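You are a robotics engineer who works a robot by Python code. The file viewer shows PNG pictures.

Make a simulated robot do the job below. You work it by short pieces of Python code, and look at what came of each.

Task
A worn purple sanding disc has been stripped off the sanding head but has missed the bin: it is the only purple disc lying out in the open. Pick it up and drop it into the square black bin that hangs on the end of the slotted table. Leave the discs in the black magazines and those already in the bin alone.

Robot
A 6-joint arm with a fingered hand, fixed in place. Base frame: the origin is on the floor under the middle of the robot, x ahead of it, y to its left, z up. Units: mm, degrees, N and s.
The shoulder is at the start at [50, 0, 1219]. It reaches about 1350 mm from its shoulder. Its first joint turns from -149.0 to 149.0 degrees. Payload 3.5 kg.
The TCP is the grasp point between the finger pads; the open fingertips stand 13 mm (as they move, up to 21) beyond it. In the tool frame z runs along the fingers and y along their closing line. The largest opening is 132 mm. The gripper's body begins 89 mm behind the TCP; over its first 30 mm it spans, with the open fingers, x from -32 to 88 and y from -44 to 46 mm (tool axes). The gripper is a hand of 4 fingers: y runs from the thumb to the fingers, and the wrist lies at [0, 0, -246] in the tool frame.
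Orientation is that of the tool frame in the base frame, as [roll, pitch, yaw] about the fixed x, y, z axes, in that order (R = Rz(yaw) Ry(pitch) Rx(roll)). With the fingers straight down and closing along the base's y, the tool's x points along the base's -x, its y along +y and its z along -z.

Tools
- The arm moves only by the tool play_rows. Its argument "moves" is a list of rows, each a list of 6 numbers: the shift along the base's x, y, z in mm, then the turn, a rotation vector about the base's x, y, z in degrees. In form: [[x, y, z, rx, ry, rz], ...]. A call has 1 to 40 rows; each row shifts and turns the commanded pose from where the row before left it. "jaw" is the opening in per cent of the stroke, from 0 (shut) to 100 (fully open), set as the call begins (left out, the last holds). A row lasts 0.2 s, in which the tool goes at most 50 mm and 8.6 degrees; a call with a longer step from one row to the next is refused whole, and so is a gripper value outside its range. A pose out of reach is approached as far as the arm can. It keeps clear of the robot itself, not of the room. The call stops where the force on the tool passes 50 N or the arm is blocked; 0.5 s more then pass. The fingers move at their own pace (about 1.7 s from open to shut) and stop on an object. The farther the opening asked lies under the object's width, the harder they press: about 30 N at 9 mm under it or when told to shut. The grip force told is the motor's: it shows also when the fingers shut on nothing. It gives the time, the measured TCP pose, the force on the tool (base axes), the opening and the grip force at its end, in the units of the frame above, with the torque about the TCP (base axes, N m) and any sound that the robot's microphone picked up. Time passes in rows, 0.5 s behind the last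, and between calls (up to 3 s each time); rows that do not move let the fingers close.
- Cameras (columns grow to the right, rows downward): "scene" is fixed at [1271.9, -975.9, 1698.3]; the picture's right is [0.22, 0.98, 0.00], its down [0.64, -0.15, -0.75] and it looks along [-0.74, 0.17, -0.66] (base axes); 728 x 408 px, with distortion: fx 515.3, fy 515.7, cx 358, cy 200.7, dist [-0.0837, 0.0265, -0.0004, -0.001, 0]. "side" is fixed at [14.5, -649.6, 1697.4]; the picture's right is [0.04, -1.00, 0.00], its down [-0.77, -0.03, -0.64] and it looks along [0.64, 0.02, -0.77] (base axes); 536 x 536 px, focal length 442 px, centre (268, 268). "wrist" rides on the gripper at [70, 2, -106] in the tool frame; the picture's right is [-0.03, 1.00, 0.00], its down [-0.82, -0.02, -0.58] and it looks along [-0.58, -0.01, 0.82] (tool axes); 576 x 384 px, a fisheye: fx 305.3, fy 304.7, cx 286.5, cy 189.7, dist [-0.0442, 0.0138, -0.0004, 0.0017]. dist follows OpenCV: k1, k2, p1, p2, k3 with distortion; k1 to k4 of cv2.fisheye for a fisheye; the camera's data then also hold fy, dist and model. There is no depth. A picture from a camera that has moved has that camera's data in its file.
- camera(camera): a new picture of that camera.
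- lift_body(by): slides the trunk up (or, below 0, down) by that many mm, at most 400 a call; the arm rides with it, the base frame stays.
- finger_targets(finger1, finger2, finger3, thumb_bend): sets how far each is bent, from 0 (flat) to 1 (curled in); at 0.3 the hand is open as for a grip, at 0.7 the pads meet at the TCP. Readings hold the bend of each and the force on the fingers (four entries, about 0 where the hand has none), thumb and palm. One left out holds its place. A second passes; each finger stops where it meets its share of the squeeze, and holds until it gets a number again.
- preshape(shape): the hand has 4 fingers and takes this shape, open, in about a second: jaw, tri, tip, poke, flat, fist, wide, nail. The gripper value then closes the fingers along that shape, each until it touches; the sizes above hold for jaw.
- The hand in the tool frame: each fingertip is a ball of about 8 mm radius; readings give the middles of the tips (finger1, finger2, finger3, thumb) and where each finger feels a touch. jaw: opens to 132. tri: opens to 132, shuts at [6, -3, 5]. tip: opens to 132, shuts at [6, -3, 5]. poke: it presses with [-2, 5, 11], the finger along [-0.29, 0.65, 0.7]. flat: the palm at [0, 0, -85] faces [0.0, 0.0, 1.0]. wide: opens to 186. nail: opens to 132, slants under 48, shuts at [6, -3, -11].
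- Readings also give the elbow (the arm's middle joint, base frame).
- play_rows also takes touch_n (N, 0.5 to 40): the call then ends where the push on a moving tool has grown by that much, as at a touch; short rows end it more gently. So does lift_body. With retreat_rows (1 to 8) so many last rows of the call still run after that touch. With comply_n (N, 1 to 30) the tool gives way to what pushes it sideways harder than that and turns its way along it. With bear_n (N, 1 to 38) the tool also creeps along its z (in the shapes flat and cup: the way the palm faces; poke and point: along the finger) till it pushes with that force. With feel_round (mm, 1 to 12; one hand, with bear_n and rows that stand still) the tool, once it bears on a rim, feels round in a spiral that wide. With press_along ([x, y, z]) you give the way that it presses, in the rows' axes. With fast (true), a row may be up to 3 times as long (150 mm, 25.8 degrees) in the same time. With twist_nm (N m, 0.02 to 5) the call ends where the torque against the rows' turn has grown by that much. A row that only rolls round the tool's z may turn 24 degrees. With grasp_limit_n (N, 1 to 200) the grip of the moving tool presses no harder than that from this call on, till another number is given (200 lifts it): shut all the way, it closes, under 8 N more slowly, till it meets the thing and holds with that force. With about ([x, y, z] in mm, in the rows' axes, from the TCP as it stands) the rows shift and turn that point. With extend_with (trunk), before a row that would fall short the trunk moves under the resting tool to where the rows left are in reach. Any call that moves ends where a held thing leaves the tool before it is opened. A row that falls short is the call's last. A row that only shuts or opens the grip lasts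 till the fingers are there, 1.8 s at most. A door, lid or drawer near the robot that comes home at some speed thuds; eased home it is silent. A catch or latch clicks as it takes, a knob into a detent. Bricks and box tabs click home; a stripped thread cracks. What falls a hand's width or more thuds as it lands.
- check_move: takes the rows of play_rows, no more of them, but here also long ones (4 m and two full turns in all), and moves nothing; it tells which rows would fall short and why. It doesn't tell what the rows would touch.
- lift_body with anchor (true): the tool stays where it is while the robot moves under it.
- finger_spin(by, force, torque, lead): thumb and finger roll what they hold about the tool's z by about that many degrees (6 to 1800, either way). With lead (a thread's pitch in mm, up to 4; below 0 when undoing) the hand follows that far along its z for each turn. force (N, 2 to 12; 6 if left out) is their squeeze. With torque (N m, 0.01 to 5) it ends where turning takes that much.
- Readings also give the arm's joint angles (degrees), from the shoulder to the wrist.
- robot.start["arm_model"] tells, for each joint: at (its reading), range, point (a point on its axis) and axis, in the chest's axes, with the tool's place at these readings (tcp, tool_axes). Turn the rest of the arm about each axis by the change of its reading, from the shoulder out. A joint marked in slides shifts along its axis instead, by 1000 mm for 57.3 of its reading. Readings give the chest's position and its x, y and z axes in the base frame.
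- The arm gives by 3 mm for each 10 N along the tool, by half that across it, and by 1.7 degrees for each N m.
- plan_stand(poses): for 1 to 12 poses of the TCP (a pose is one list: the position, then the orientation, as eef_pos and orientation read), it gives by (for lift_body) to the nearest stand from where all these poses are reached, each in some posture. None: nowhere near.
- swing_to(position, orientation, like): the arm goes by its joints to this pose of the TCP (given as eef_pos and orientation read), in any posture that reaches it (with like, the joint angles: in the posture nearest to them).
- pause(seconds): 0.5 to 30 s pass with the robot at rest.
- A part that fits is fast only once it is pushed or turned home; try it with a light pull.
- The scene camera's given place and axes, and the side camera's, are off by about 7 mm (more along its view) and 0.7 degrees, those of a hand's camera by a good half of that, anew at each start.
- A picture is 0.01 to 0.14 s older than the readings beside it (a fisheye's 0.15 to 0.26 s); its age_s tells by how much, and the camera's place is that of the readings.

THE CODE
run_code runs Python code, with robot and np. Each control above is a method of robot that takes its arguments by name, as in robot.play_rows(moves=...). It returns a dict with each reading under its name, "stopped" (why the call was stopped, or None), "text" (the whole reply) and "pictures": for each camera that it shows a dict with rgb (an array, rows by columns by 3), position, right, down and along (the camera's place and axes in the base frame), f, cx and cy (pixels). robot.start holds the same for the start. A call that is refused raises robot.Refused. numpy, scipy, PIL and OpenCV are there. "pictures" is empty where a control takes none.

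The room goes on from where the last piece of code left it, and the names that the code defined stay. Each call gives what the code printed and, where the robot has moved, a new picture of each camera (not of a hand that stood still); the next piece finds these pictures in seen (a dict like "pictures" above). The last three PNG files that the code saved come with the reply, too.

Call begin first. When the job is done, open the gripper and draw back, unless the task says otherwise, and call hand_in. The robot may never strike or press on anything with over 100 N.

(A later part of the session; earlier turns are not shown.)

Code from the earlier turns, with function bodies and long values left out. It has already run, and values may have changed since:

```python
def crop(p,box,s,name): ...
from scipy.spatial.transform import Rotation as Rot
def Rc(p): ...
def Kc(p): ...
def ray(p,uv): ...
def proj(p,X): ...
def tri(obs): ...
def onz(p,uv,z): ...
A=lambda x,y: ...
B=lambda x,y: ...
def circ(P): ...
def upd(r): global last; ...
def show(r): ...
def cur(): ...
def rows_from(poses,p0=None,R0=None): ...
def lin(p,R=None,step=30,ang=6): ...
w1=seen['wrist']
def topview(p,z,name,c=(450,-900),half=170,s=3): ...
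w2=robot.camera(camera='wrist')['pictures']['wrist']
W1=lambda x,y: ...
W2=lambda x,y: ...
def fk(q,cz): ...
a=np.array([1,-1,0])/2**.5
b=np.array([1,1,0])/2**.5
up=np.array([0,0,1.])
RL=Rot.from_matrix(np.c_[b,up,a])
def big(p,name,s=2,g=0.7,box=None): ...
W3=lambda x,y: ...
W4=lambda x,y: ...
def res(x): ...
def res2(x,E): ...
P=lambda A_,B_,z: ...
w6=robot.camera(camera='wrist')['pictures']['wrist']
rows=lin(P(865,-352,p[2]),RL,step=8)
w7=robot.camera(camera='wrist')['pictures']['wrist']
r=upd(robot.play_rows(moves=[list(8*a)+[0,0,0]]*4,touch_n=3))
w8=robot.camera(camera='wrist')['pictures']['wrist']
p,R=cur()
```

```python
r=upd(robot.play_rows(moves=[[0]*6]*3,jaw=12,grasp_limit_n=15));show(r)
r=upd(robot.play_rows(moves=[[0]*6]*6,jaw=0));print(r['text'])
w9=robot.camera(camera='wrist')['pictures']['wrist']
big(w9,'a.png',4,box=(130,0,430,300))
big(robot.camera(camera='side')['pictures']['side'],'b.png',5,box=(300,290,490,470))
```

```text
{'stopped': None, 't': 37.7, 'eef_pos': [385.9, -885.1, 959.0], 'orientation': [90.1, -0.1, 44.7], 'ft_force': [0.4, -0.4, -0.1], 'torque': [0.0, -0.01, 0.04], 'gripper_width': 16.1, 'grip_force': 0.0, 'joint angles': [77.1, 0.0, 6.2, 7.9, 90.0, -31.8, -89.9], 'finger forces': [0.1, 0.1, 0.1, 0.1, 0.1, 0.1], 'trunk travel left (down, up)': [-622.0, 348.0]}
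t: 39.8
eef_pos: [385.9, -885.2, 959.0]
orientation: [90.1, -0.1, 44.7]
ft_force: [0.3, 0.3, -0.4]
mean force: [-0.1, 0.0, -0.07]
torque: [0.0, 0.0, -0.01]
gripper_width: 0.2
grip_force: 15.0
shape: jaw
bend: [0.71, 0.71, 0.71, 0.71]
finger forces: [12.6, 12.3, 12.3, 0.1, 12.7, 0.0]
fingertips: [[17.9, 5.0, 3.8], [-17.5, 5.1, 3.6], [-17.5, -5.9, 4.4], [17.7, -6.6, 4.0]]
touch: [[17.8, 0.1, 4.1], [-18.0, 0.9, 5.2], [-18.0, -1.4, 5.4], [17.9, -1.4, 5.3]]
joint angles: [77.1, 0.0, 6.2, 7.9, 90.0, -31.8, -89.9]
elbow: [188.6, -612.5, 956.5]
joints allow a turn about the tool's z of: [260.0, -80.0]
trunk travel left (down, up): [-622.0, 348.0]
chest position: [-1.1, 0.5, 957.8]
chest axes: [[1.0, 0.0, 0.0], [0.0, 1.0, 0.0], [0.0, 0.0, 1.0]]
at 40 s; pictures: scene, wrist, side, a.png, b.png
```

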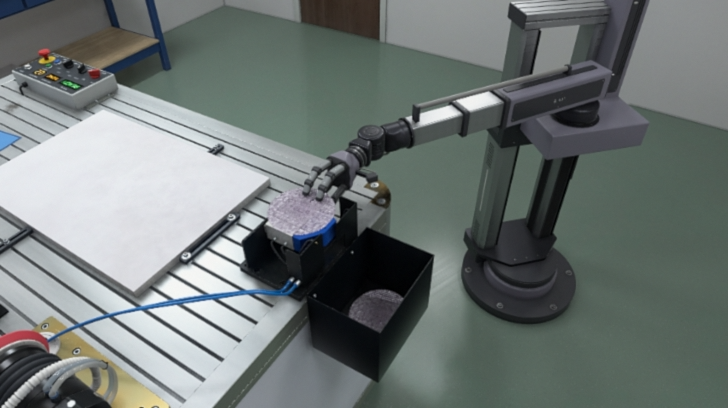

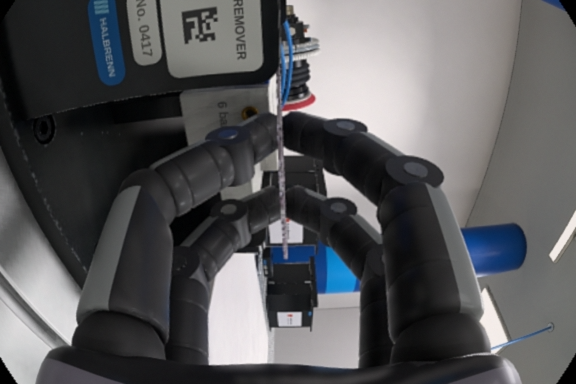

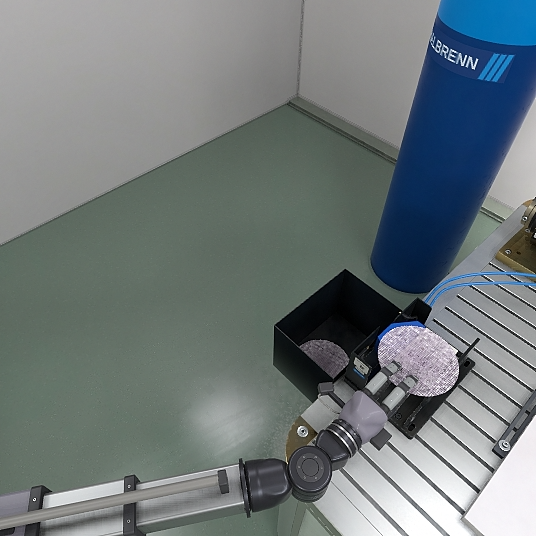

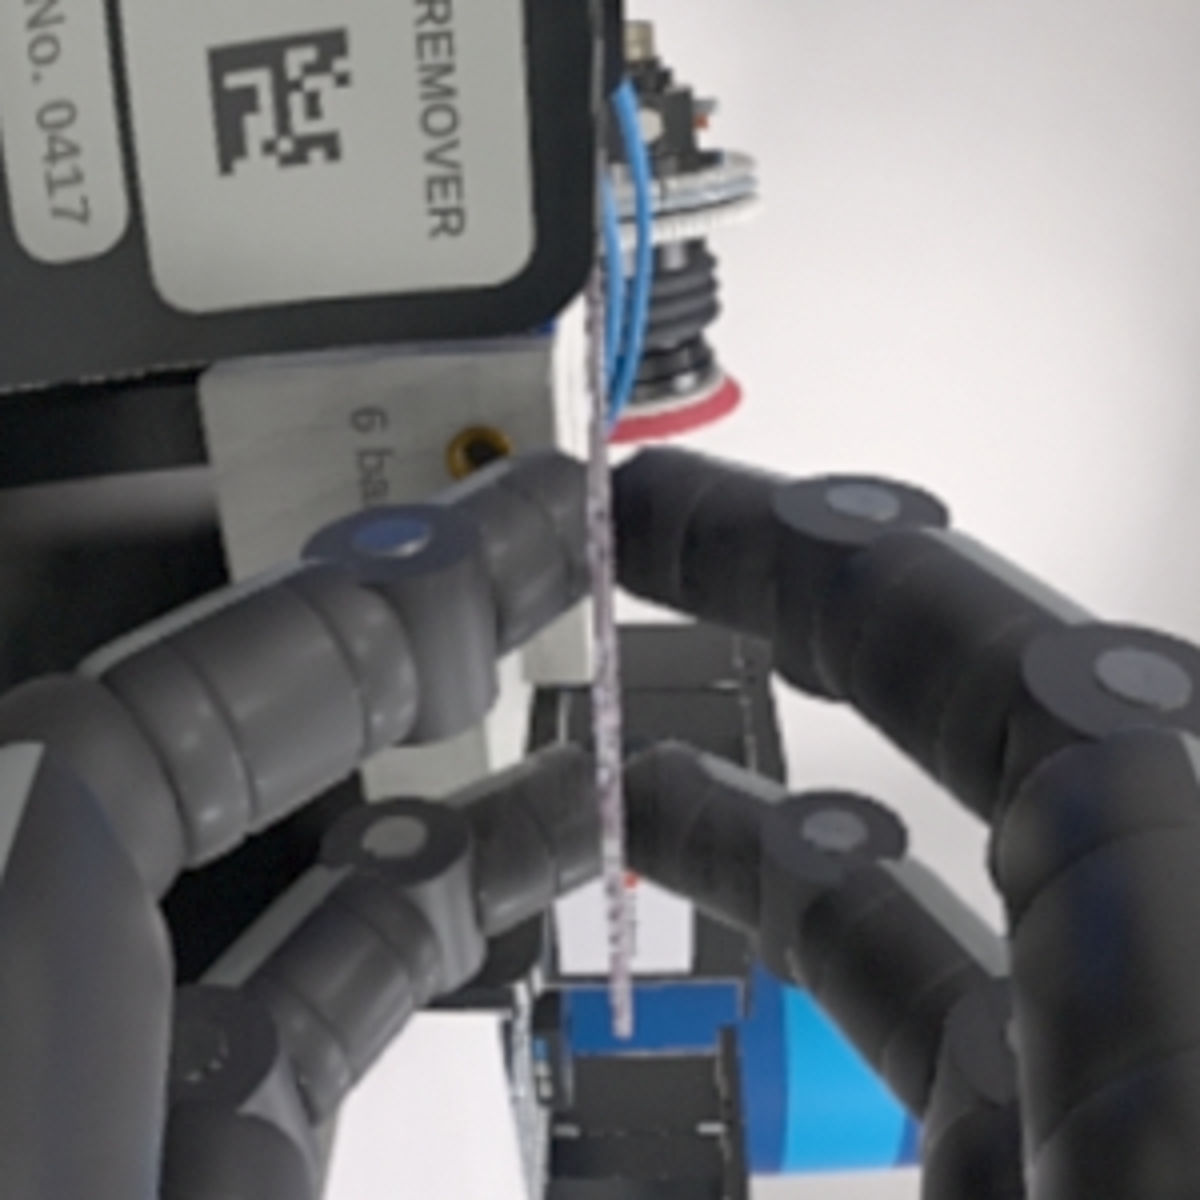

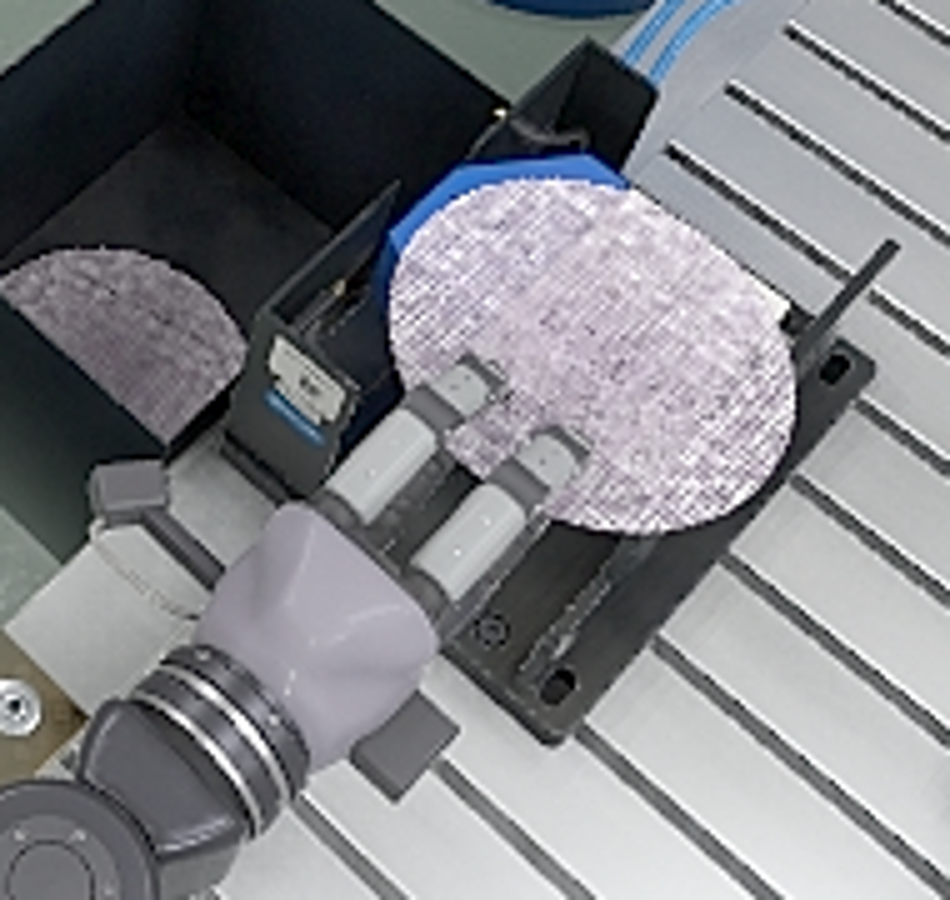

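```python
r=upd(robot.lift_body(by=25,touch_n=6));show(r)
if not r['stopped']:
    r=upd(robot.lift_body(by=95));show(r)
robot.pause(seconds=0.5)
sd2=robot.camera(camera='side')['pictures']['side'];sc2=robot.camera(camera='scene')['pictures']['scene']
big(sd2,'b.png',4,box=(260,260,530,520))
big(sc2,'c.png',4,box=(200,80,460,340))
```

```text
{'stopped': None, 't': 41.9, 'eef_pos': [386.4, -884.1, 982.1], 'orientation': [89.6, -0.1, 44.7], 'ft_force': [-0.1, 0.2, 0.6], 'torque': [-0.01, 0.02, 0.01], 'gripper_width': 0.2, 'grip_force': 14.6, 'joint angles': [77.1, 0.0, 6.3, 7.9, 90.8, -31.8, -90.5], 'finger forces': [12.7, 12.3, 12.3, 0.0, 12.7, 0.0], 'trunk travel left (down, up)': [-647.0, 323.0]}
{'stopped': None, 't': 43.5, 'eef_pos': [386.1, -884.4, 1078.3], 'orientation': [89.9, -0.2, 44.7], 'ft_force': [0.2, -0.3, -0.2], 'torque': [0.04, 0.04, 0.0], 'gripper_width': 0.2, 'grip_force': 14.9, 'joint angles': [77.1, 0.0, 6.3, 7.9, 90.2, -31.8, -90.1], 'finger forces': [12.6, 13.0, 13.0, 0.0, 12.4, 0.1], 'trunk travel left (down, up)': [-742.0, 228.0]}
at 44 s; pictures: scene, wrist, side, b.png, c.png
```

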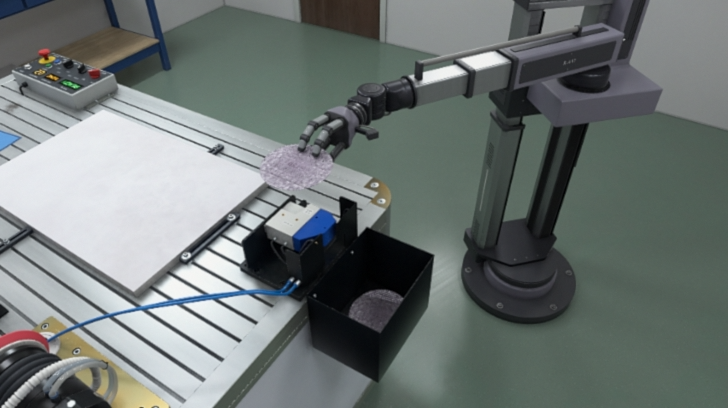

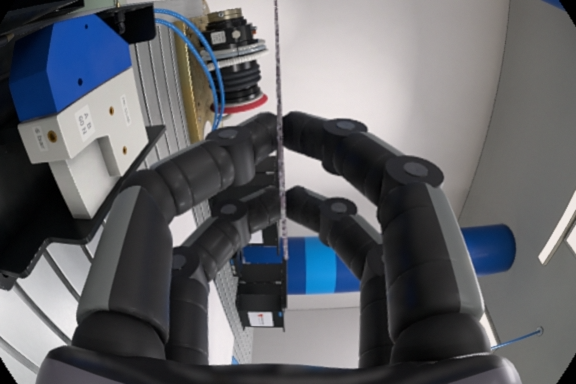

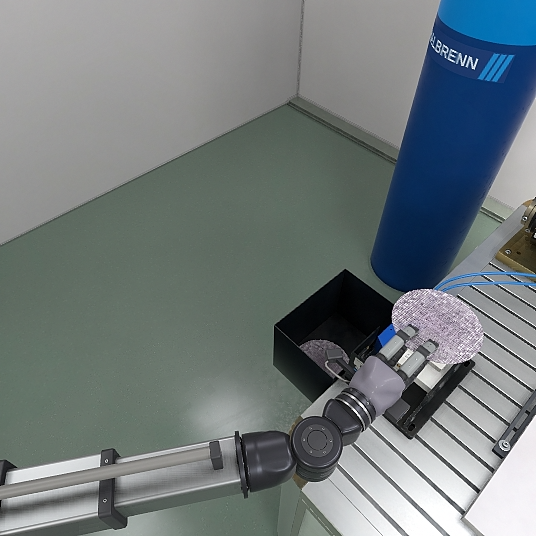

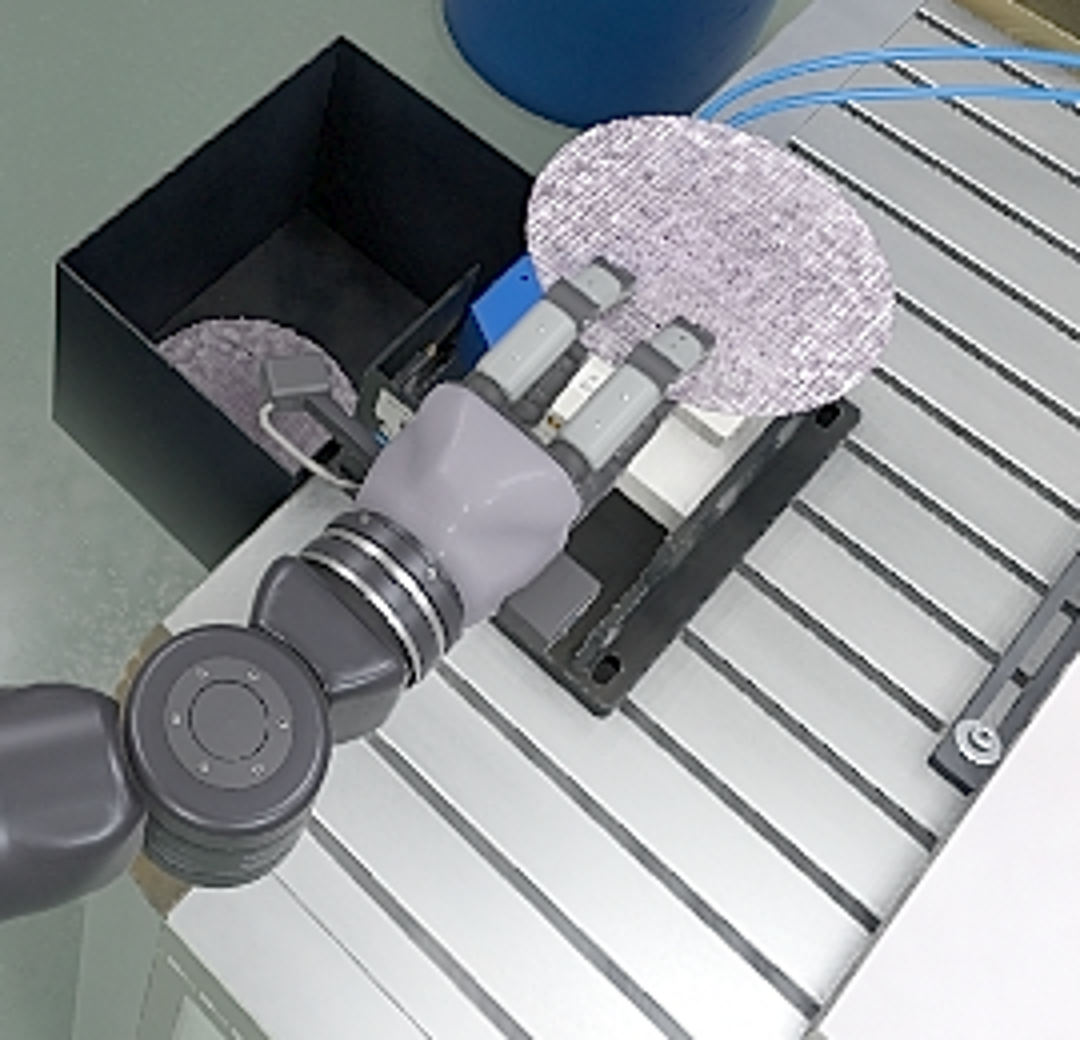

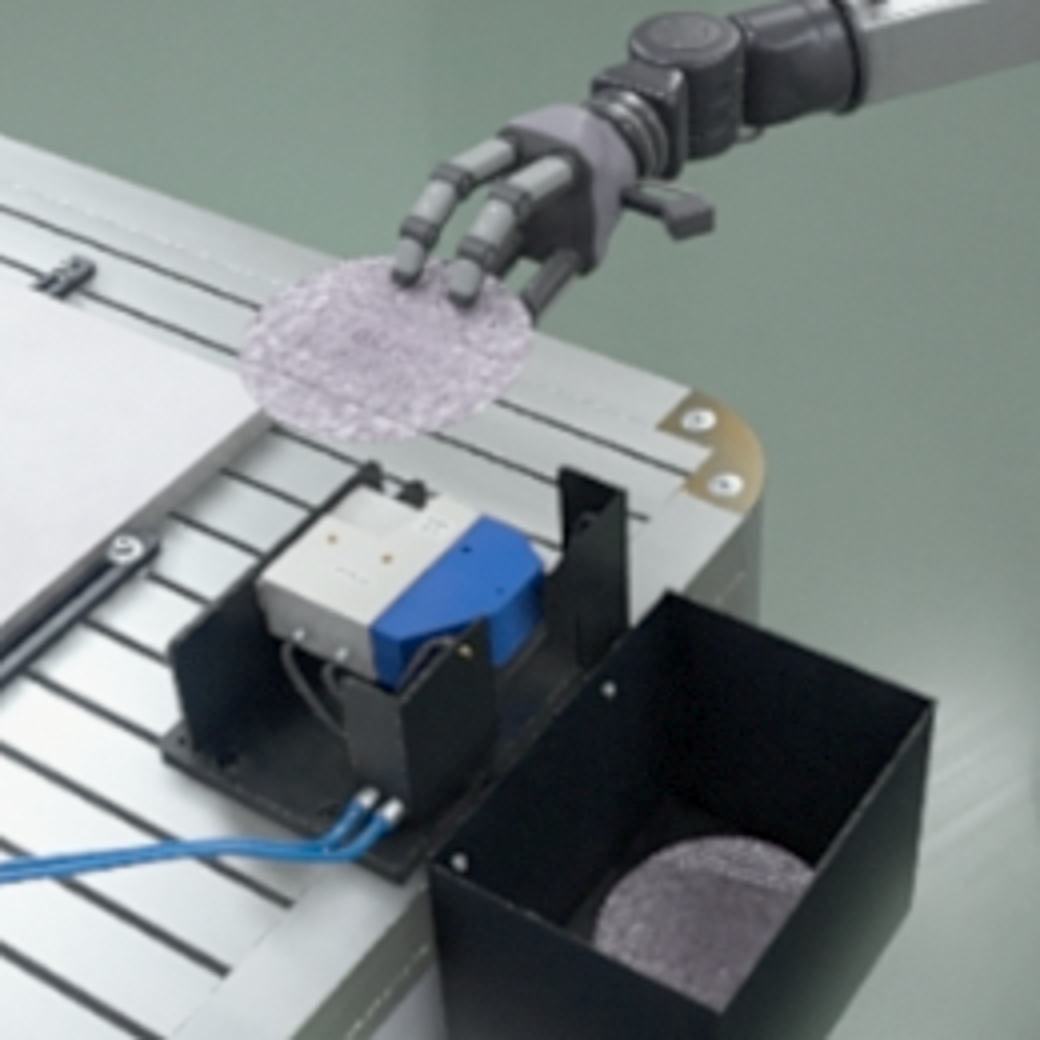

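```python
r=upd(robot.lift_body(by=170));show(r)
p,R=cur();zc=p[2]
def Rt(t):
    t=np.radians(t);z=a*np.cos(t)-up*np.sin(t);return Rot.from_matrix(np.c_[b,np.cross(z,b),z])
Wc=p-246.4*R.apply([0,0,1]);TILT=58
Wt=P(962,-163,0)-246.4*np.cos(np.radians(TILT))*a;Wt[2]=Wc[2]
poses=[]
for s in np.linspace(0,1,31)[1:]:
    Rr=Rt(TILT*s);W=Wc+(Wt-Wc)*s;poses.append((W+246.4*Rr.apply([0,0,1]),Rr))
print('lowest disc edge',min((q+127*Rr.apply([0,0,1]))[2] for q,Rr in poses),poses[-1][0])
print([ (round((q+127*Rr.apply([0,0,1]))[2]),round(q@b)) for q,Rr in poses[::4]])
rows=rows_from(poses)
print(robot.check_move(moves=rows)['text'])
```

```text
{'stopped': None, 't': 46.4, 'eef_pos': [385.7, -884.6, 1248.0], 'orientation': [89.7, -0.1, 44.6], 'ft_force': [-0.2, -0.9, -0.5], 'torque': [-0.02, 0.01, -0.02], 'gripper_width': 0.2, 'grip_force': 15.0, 'joint angles': [77.1, 0.0, 6.3, 7.9, 90.6, -31.8, -90.4], 'finger forces': [12.4, 13.0, 13.1, 0.0, 12.6, 0.1], 'trunk travel left (down, up)': [-912.0, 58.0]}
lowest disc edge 930.0487013721261 [ 565.  -795.5 1037.8]
[(1234, -345), (1184, -320), (1135, -295), (1088, -270), (1044, -244), (1004, -219), (968, -194), (937, -169)]
every row is in reach
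fingertips at the last pose, as now bent (base frame): [[582.0, -787.0, 1037.0], [558.0, -813.0, 1038.0], [550.0, -806.0, 1031.0], [576.0, -780.0, 1031.0]]
at 46 s; pictures: scene, wrist, side
```

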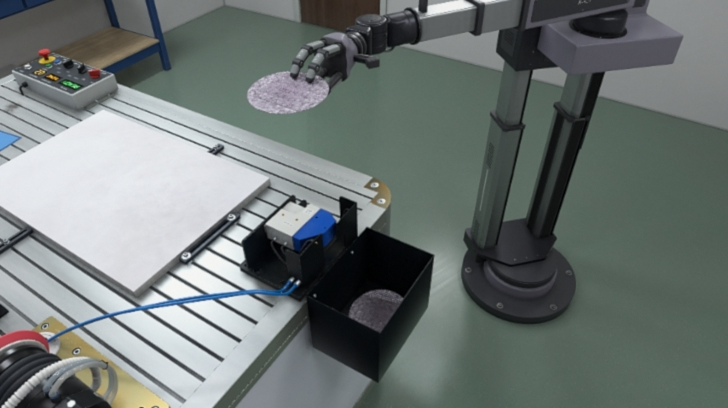

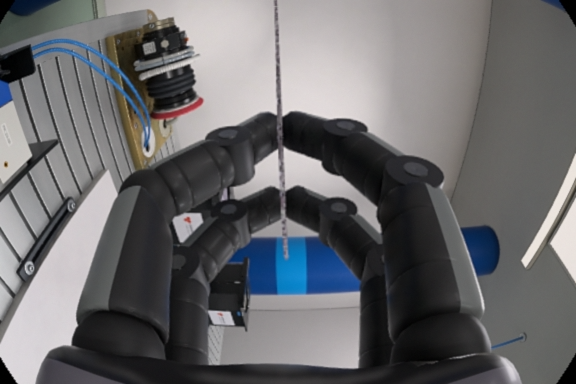

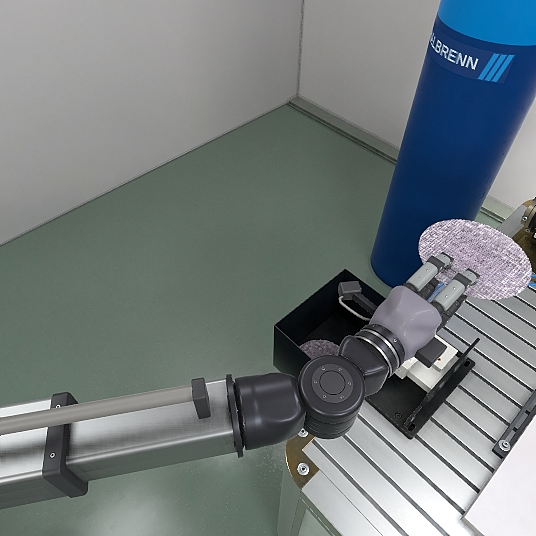

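```python
sd3=seen['side'];p3,R3=cur()
big(sd3,'a.png',5,box=(330,240,510,400))
r=upd(robot.lift_body(by=45))
p,R=cur()
Wc=p-246.4*R.apply([0,0,1]);Wt[2]=Wc[2]
poses=[]
for s in np.linspace(0,1,31)[1:]:
    Rr=Rt(TILT*s);W=Wc+(Wt-Wc)*s;poses.append((W+246.4*Rr.apply([0,0,1]),Rr))
r=upd(robot.play_rows(moves=rows_from(poses)));print(r['text'])
robot.pause(seconds=0.5)
sd4=robot.camera(camera='side')['pictures']['side'];sc4=robot.camera(camera='scene')['pictures']['scene'];w10=robot.camera(camera='wrist')['pictures']['wrist']
big(sc4,'b.png',3,box=(250,20,550,400))
big(w10,'c.png',2)
p,R=cur();print(p@a,p@b,p[2],R.as_matrix().round(3).tolist())
```

```text
t: 53.9
eef_pos: [564.7, -795.0, 1081.7]
orientation: [148.2, -0.1, 44.9]
ft_force: [0.5, 0.2, 0.2]
torque: [0.02, 0.01, 0.01]
gripper_width: 0.3
grip_force: 15.1
shape: jaw
bend: [0.71, 0.71, 0.71, 0.71]
finger forces: [12.7, 12.8, 12.7, 0.0, 12.6, 0.1]
fingertips: [[18.3, 5.4, 3.9], [-18.2, 5.7, 3.7], [-17.5, -5.9, 4.4], [17.7, -6.6, 4.0]]
touch: [[18.3, 0.8, 5.6], [-17.9, -0.5, 5.5], [-17.6, -1.1, 5.0], [17.9, -0.9, 4.3]]
joint angles: [59.0, 0.0, 9.0, 10.5, 8.5, -59.2, -16.2]
elbow: [420.4, -618.5, 1290.6]
joints allow a turn about the tool's z of: [190.0, -150.0]
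trunk travel left (down, up): [-957.0, 13.0]
chest position: [-0.2, 0.0, 1291.9]
chest axes: [[1.0, 0.0, -0.0001], [0.0, 1.0, -0.0001], [0.0001, 0.0001, 1.0]]
961.4530903793486 -162.84669170726184 1081.7 [[0.708, 0.599, 0.373], [0.706, -0.603, -0.372], [0.002, 0.527, -0.85]]
at 54 s; pictures: scene, wrist, side, a.png, b.png, c.png
```

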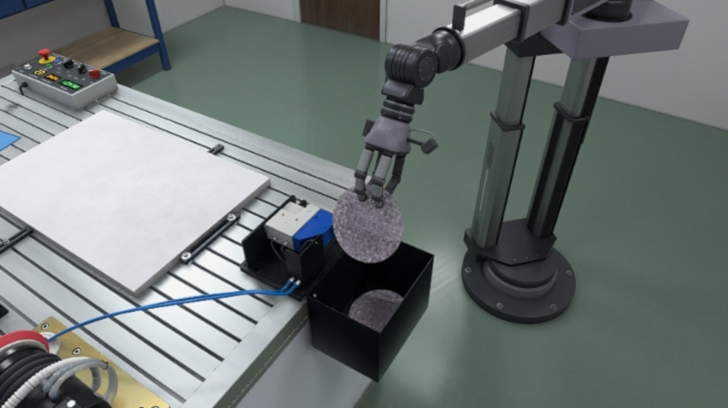

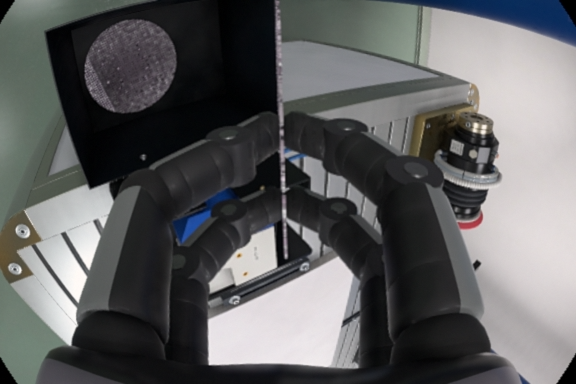

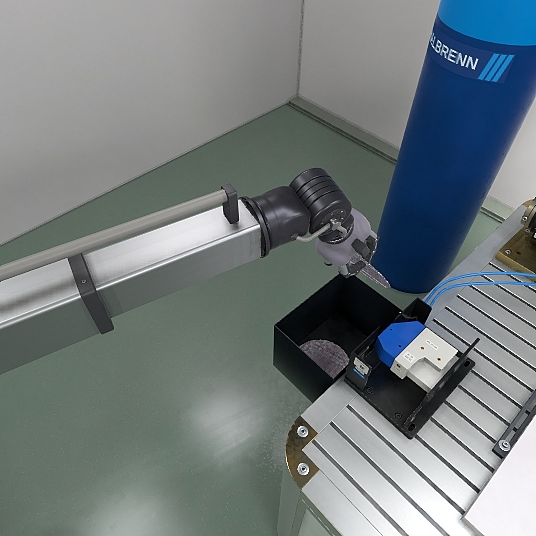

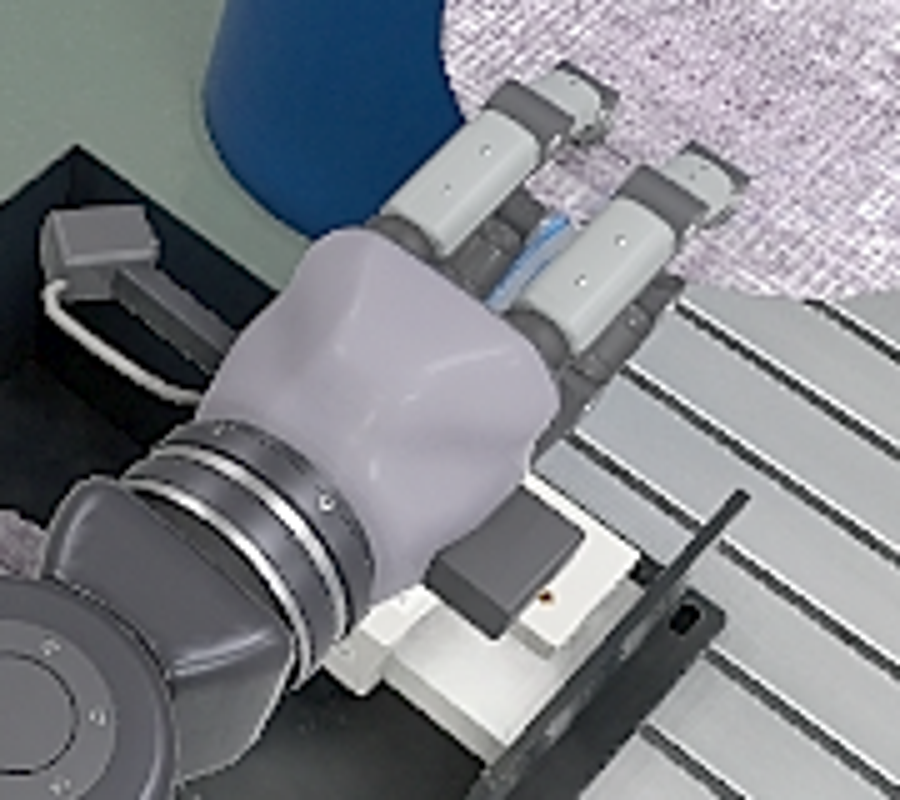

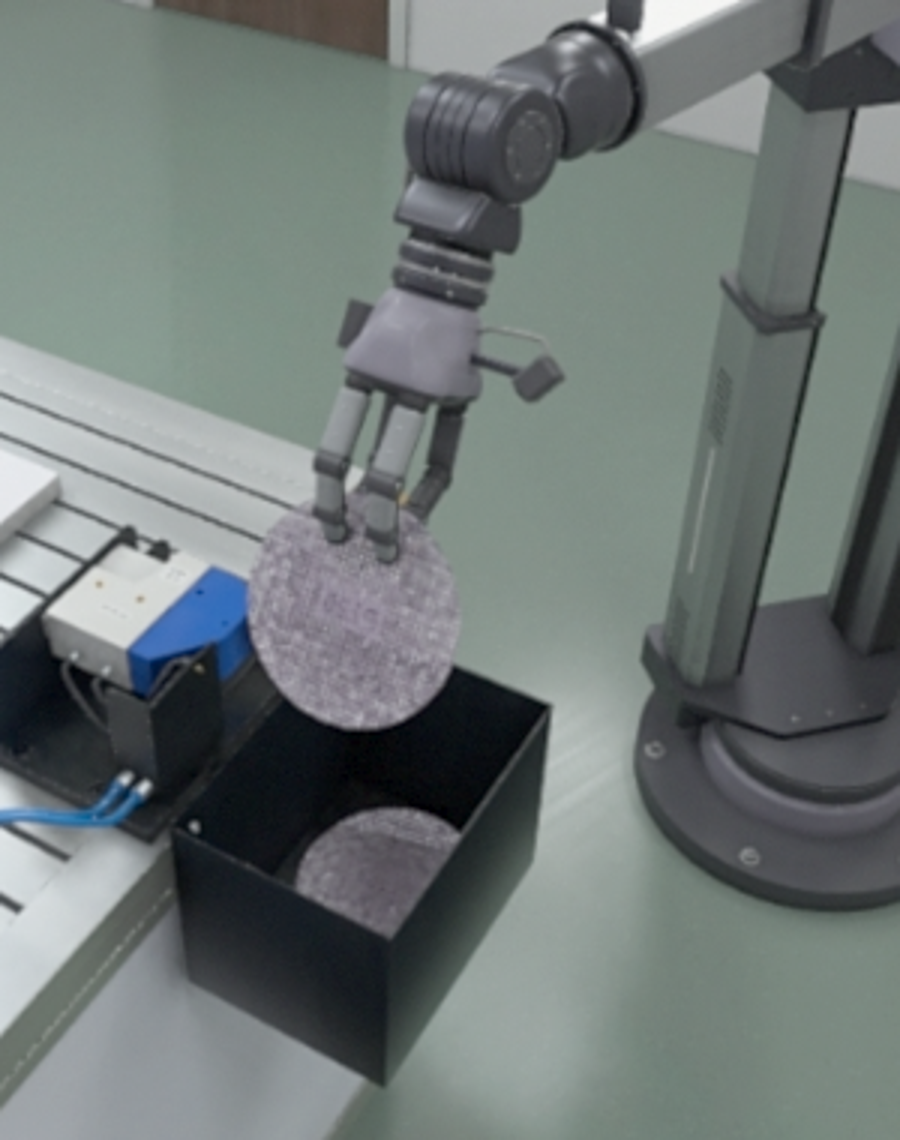

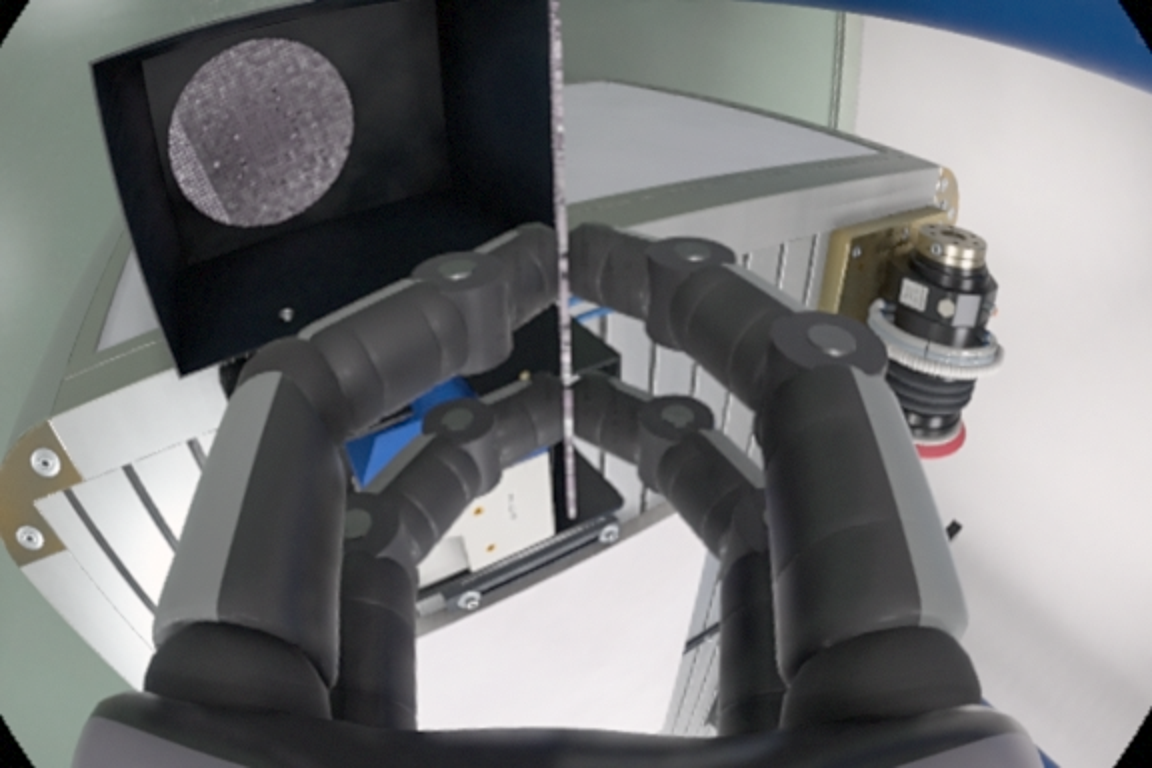

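```python
for nm,o in {'near outer':[(w10,W2(92,66)),(w2,W2(701,135))],'near inner':[(w10,W2(180,377)),(w2,W2(355,152)),(w1,W1(692,45))],'rivet':[(w10,W2(287,315)),(w2,W2(388,256))],'brass':[(w10,W2(525,376)),(w2,W2(343,514))]}.items():
    X,e=tri(o);print(nm,round(X@a,1),round(X@b,1),round(X[2],1),e)
p,R=cur()
# disc edge in the scene picture, on the tool's y=0 plane
Bq=lambda x,y:(250+(x+.5)/3-.5,20+(y+.5)/3-.5)
e=[Bq(*q) for q in [(247,600),(258,660),(295,710),(360,730),(420,705),(455,650),(458,590),(435,540),(265,540),(295,505)]]
def onplane(pic,e,p,R):
    d=np.atleast_2d(ray(pic,e));n=R.apply([0,1,0]);t=((p-pic['position'])@n)/(d@n);return R.inv().apply(pic['position']+d*t[:,None]-p)
L=onplane(sc4,e,p,R);print('disc',circ(L[:,[0,2]]));print('upper tips',onplane(sc4,[Bq(337,533),Bq(387,552)],p+R.apply([0,6,0]),R))
d=R.inv().apply(ray(w10,W2(572,519)));o=R.inv().apply(w10['position']-p);d2=d[[0,2]]/np.linalg.norm(d[[0,2]]);n=np.array([d2[1],-d2[0]])
for zc_ in (48,52,56): print(zc_,(75+n@o[[0,2]]-n[1]*zc_)/n[0])
for z in (860,868):
    c=onz(sc4,[Bq(456,664),Bq(551,707),Bq(391,940),Bq(174,828)],z);print(z,c@a,c@b)
```

```text
near outer 841.1 -75.5 858.4 [0.6, 0.6]
near inner 841.0 -251.8 861.4 [0.5, 0.3, 0.8]
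rivet 913.6 -251.2 834.4 [0.4, 0.4]
brass 1015.1 -270.2 947.5 [0.2, 0.2]
disc (array([13.3, 56.2]), np.float64(74.3041539074275), array([-1.1, -0.2,  1.6,  0.3, -1.1, -0.5,  0.6,  0. , -1. ,  1.3]))
upper tips [[-7.3  0.  11.2]
 [28.3  0.  10.3]]
48 3.8501598909176886
52 -0.6523781419166267
56 -5.154916174750942
860 [ 840.4  842.1 1080.  1080.8] [-144.6  -63.8  -61.2 -232.6]
868 [ 847.5  849.3 1084.9 1085.7] [-141.2  -61.2  -58.6 -228.4]
at 54 s; pictures: none, as the robot has not moved
```

```python
r=upd(robot.lift_body(by=-90));show(r)
r=upd(robot.lift_body(by=-75,touch_n=2.5));print(r['text'])
robot.pause(seconds=0.5)
big(robot.camera(camera='scene')['pictures']['scene'],'b.png',4,box=(270,120,490,400))
big(robot.camera(camera='wrist')['pictures']['wrist'],'c.png',2,g=0.55)
```

```text
{'stopped': None, 't': 56.0, 'eef_pos': [563.3, -795.9, 992.2], 'orientation': [148.2, -0.1, 45.0], 'ft_force': [0.3, -0.8, -0.5], 'torque': [0.02, 0.0, 0.03], 'gripper_width': 0.3, 'grip_force': 15.4, 'joint angles': [59.0, 0.0, 9.0, 10.5, 8.6, -59.3, -16.3], 'finger forces': [12.7, 12.9, 12.8, 0.0, 12.5, 0.1], 'trunk travel left (down, up)': [-867.0, 103.0]}
t: 61.1
eef_pos: [564.7, -795.0, 917.4]
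orientation: [148.2, -0.1, 44.9]
ft_force: [1.2, 0.4, 0.3]
torque: [0.01, 0.03, 0.03]
gripper_width: 0.3
grip_force: 14.9
shape: jaw
bend: [0.71, 0.71, 0.71, 0.71]
finger forces: [12.6, 12.8, 12.8, 0.0, 12.5, 0.0]
fingertips: [[18.3, 5.4, 3.9], [-18.2, 5.7, 3.7], [-17.5, -5.9, 4.4], [17.7, -6.6, 4.0]]
touch: [[18.1, 1.1, 4.6], [-17.8, 0.0, 5.2], [-18.0, -1.4, 4.8], [17.8, -0.1, 3.4]]
joint angles: [59.0, 0.0, 9.0, 10.5, 8.6, -59.3, -16.3]
elbow: [424.2, -618.1, 1127.3]
trunk travel left (down, up): [-792.0, 178.0]
chest position: [-0.3, -1.4, 1127.4]
chest axes: [[1.0, 0.0, 0.0], [0.0, 1.0, 0.0], [0.0, 0.0, 1.0]]
at 62 s; pictures: scene, wrist, side, b.png, c.png
```

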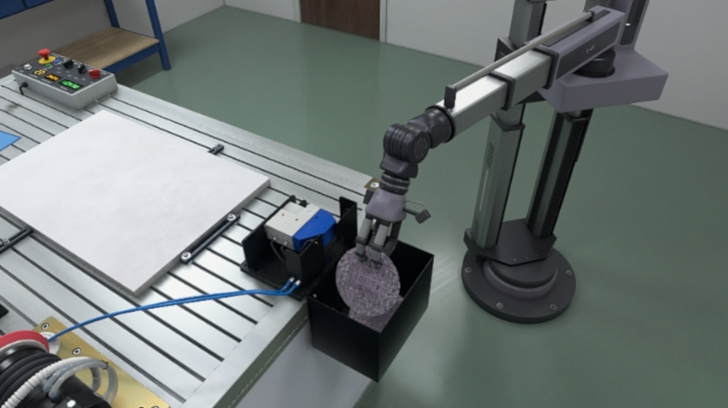

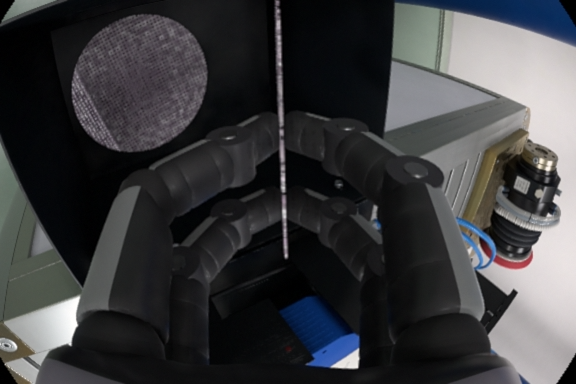

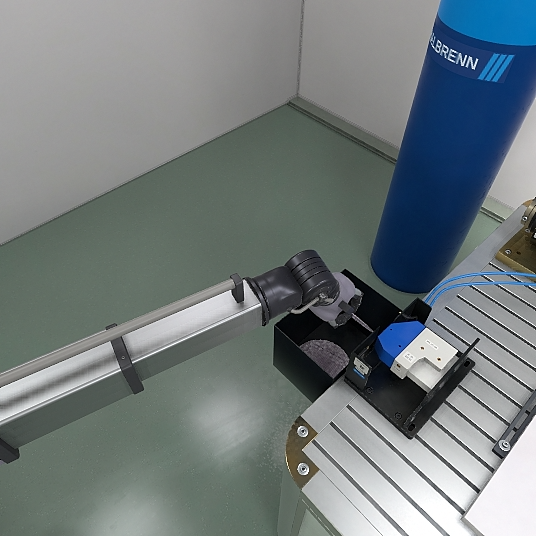

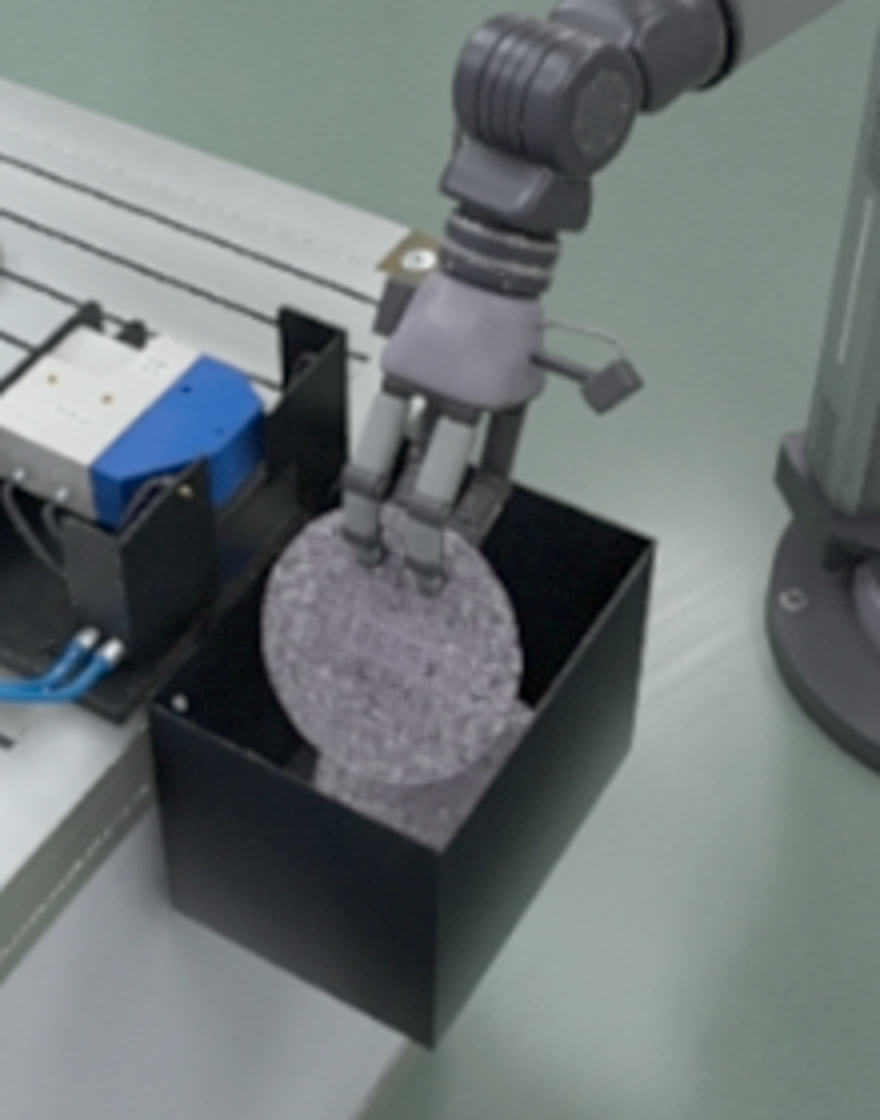

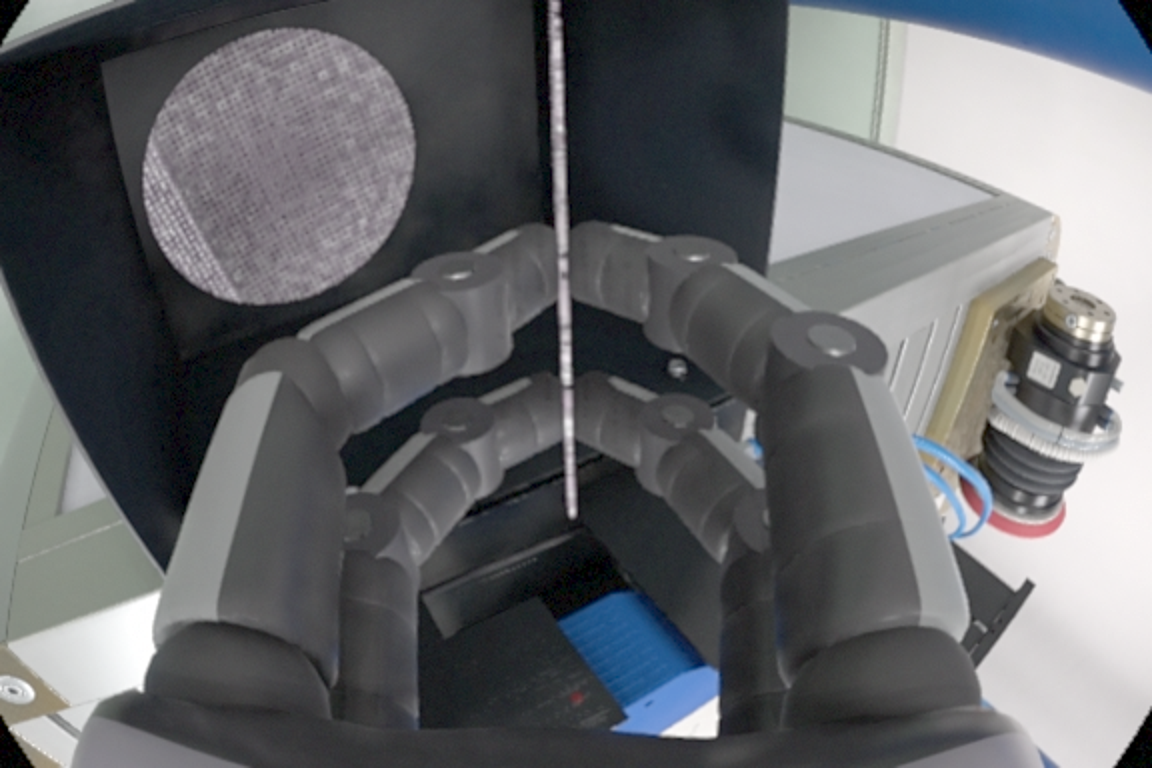

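```python
w11=seen['wrist']
eb=[W2(*q) for q in [(143,190),(160,110),(215,48),(290,27),(370,55),(410,120),(408,200),(360,270),(270,305),(190,280)]]
for z in (675,685,695):
    c=circ(onz(w11,eb,z));print(z,np.r_[c[0],0]@a,np.r_[c[0],0]@b,c[1])
r=upd(robot.lift_body(by=-95,touch_n=2.5));print(r['text'])
robot.pause(seconds=0.5)
big(robot.camera(camera='scene')['pictures']['scene'],'b.png',4,box=(270,120,490,400))
big(robot.camera(camera='wrist')['pictures']['wrist'],'c.png',2,g=0.55)
```

```text
675 929.1574998800695 -161.70245162582358 78.92596612172018
685 928.5254305204985 -159.6879618500286 76.5685597262016
695 927.8933611609284 -157.6734720742325 74.21115333069011
t: 68.0
eef_pos: [564.0, -795.6, 822.7]
orientation: [148.2, -0.1, 44.9]
ft_force: [0.3, -0.6, 1.0]
torque: [0.04, -0.03, 0.01]
gripper_width: 0.3
grip_force: 14.9
shape: jaw
bend: [0.71, 0.71, 0.71, 0.71]
finger forces: [12.6, 12.8, 12.8, 0.0, 12.5, 0.0]
fingertips: [[18.3, 5.4, 3.9], [-18.2, 5.7, 3.7], [-17.5, -5.9, 4.4], [17.7, -6.6, 4.0]]
touch: [[17.9, 1.3, 4.9], [-18.6, 1.2, 4.8], [-18.4, -1.1, 4.7], [17.4, -0.9, 4.1]]
joint angles: [59.0, 0.0, 9.0, 10.5, 8.6, -59.3, -16.3]
elbow: [420.9, -618.0, 1034.8]
trunk travel left (down, up): [-697.0, 273.0]
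chest position: [-0.3, 0.1, 1032.7]
chest axes: [[1.0, 0.0, 0.0], [0.0, 1.0, 0.0], [0.0, 0.0, 1.0]]
at 69 s; pictures: scene, wrist, side, b.png, c.png
```

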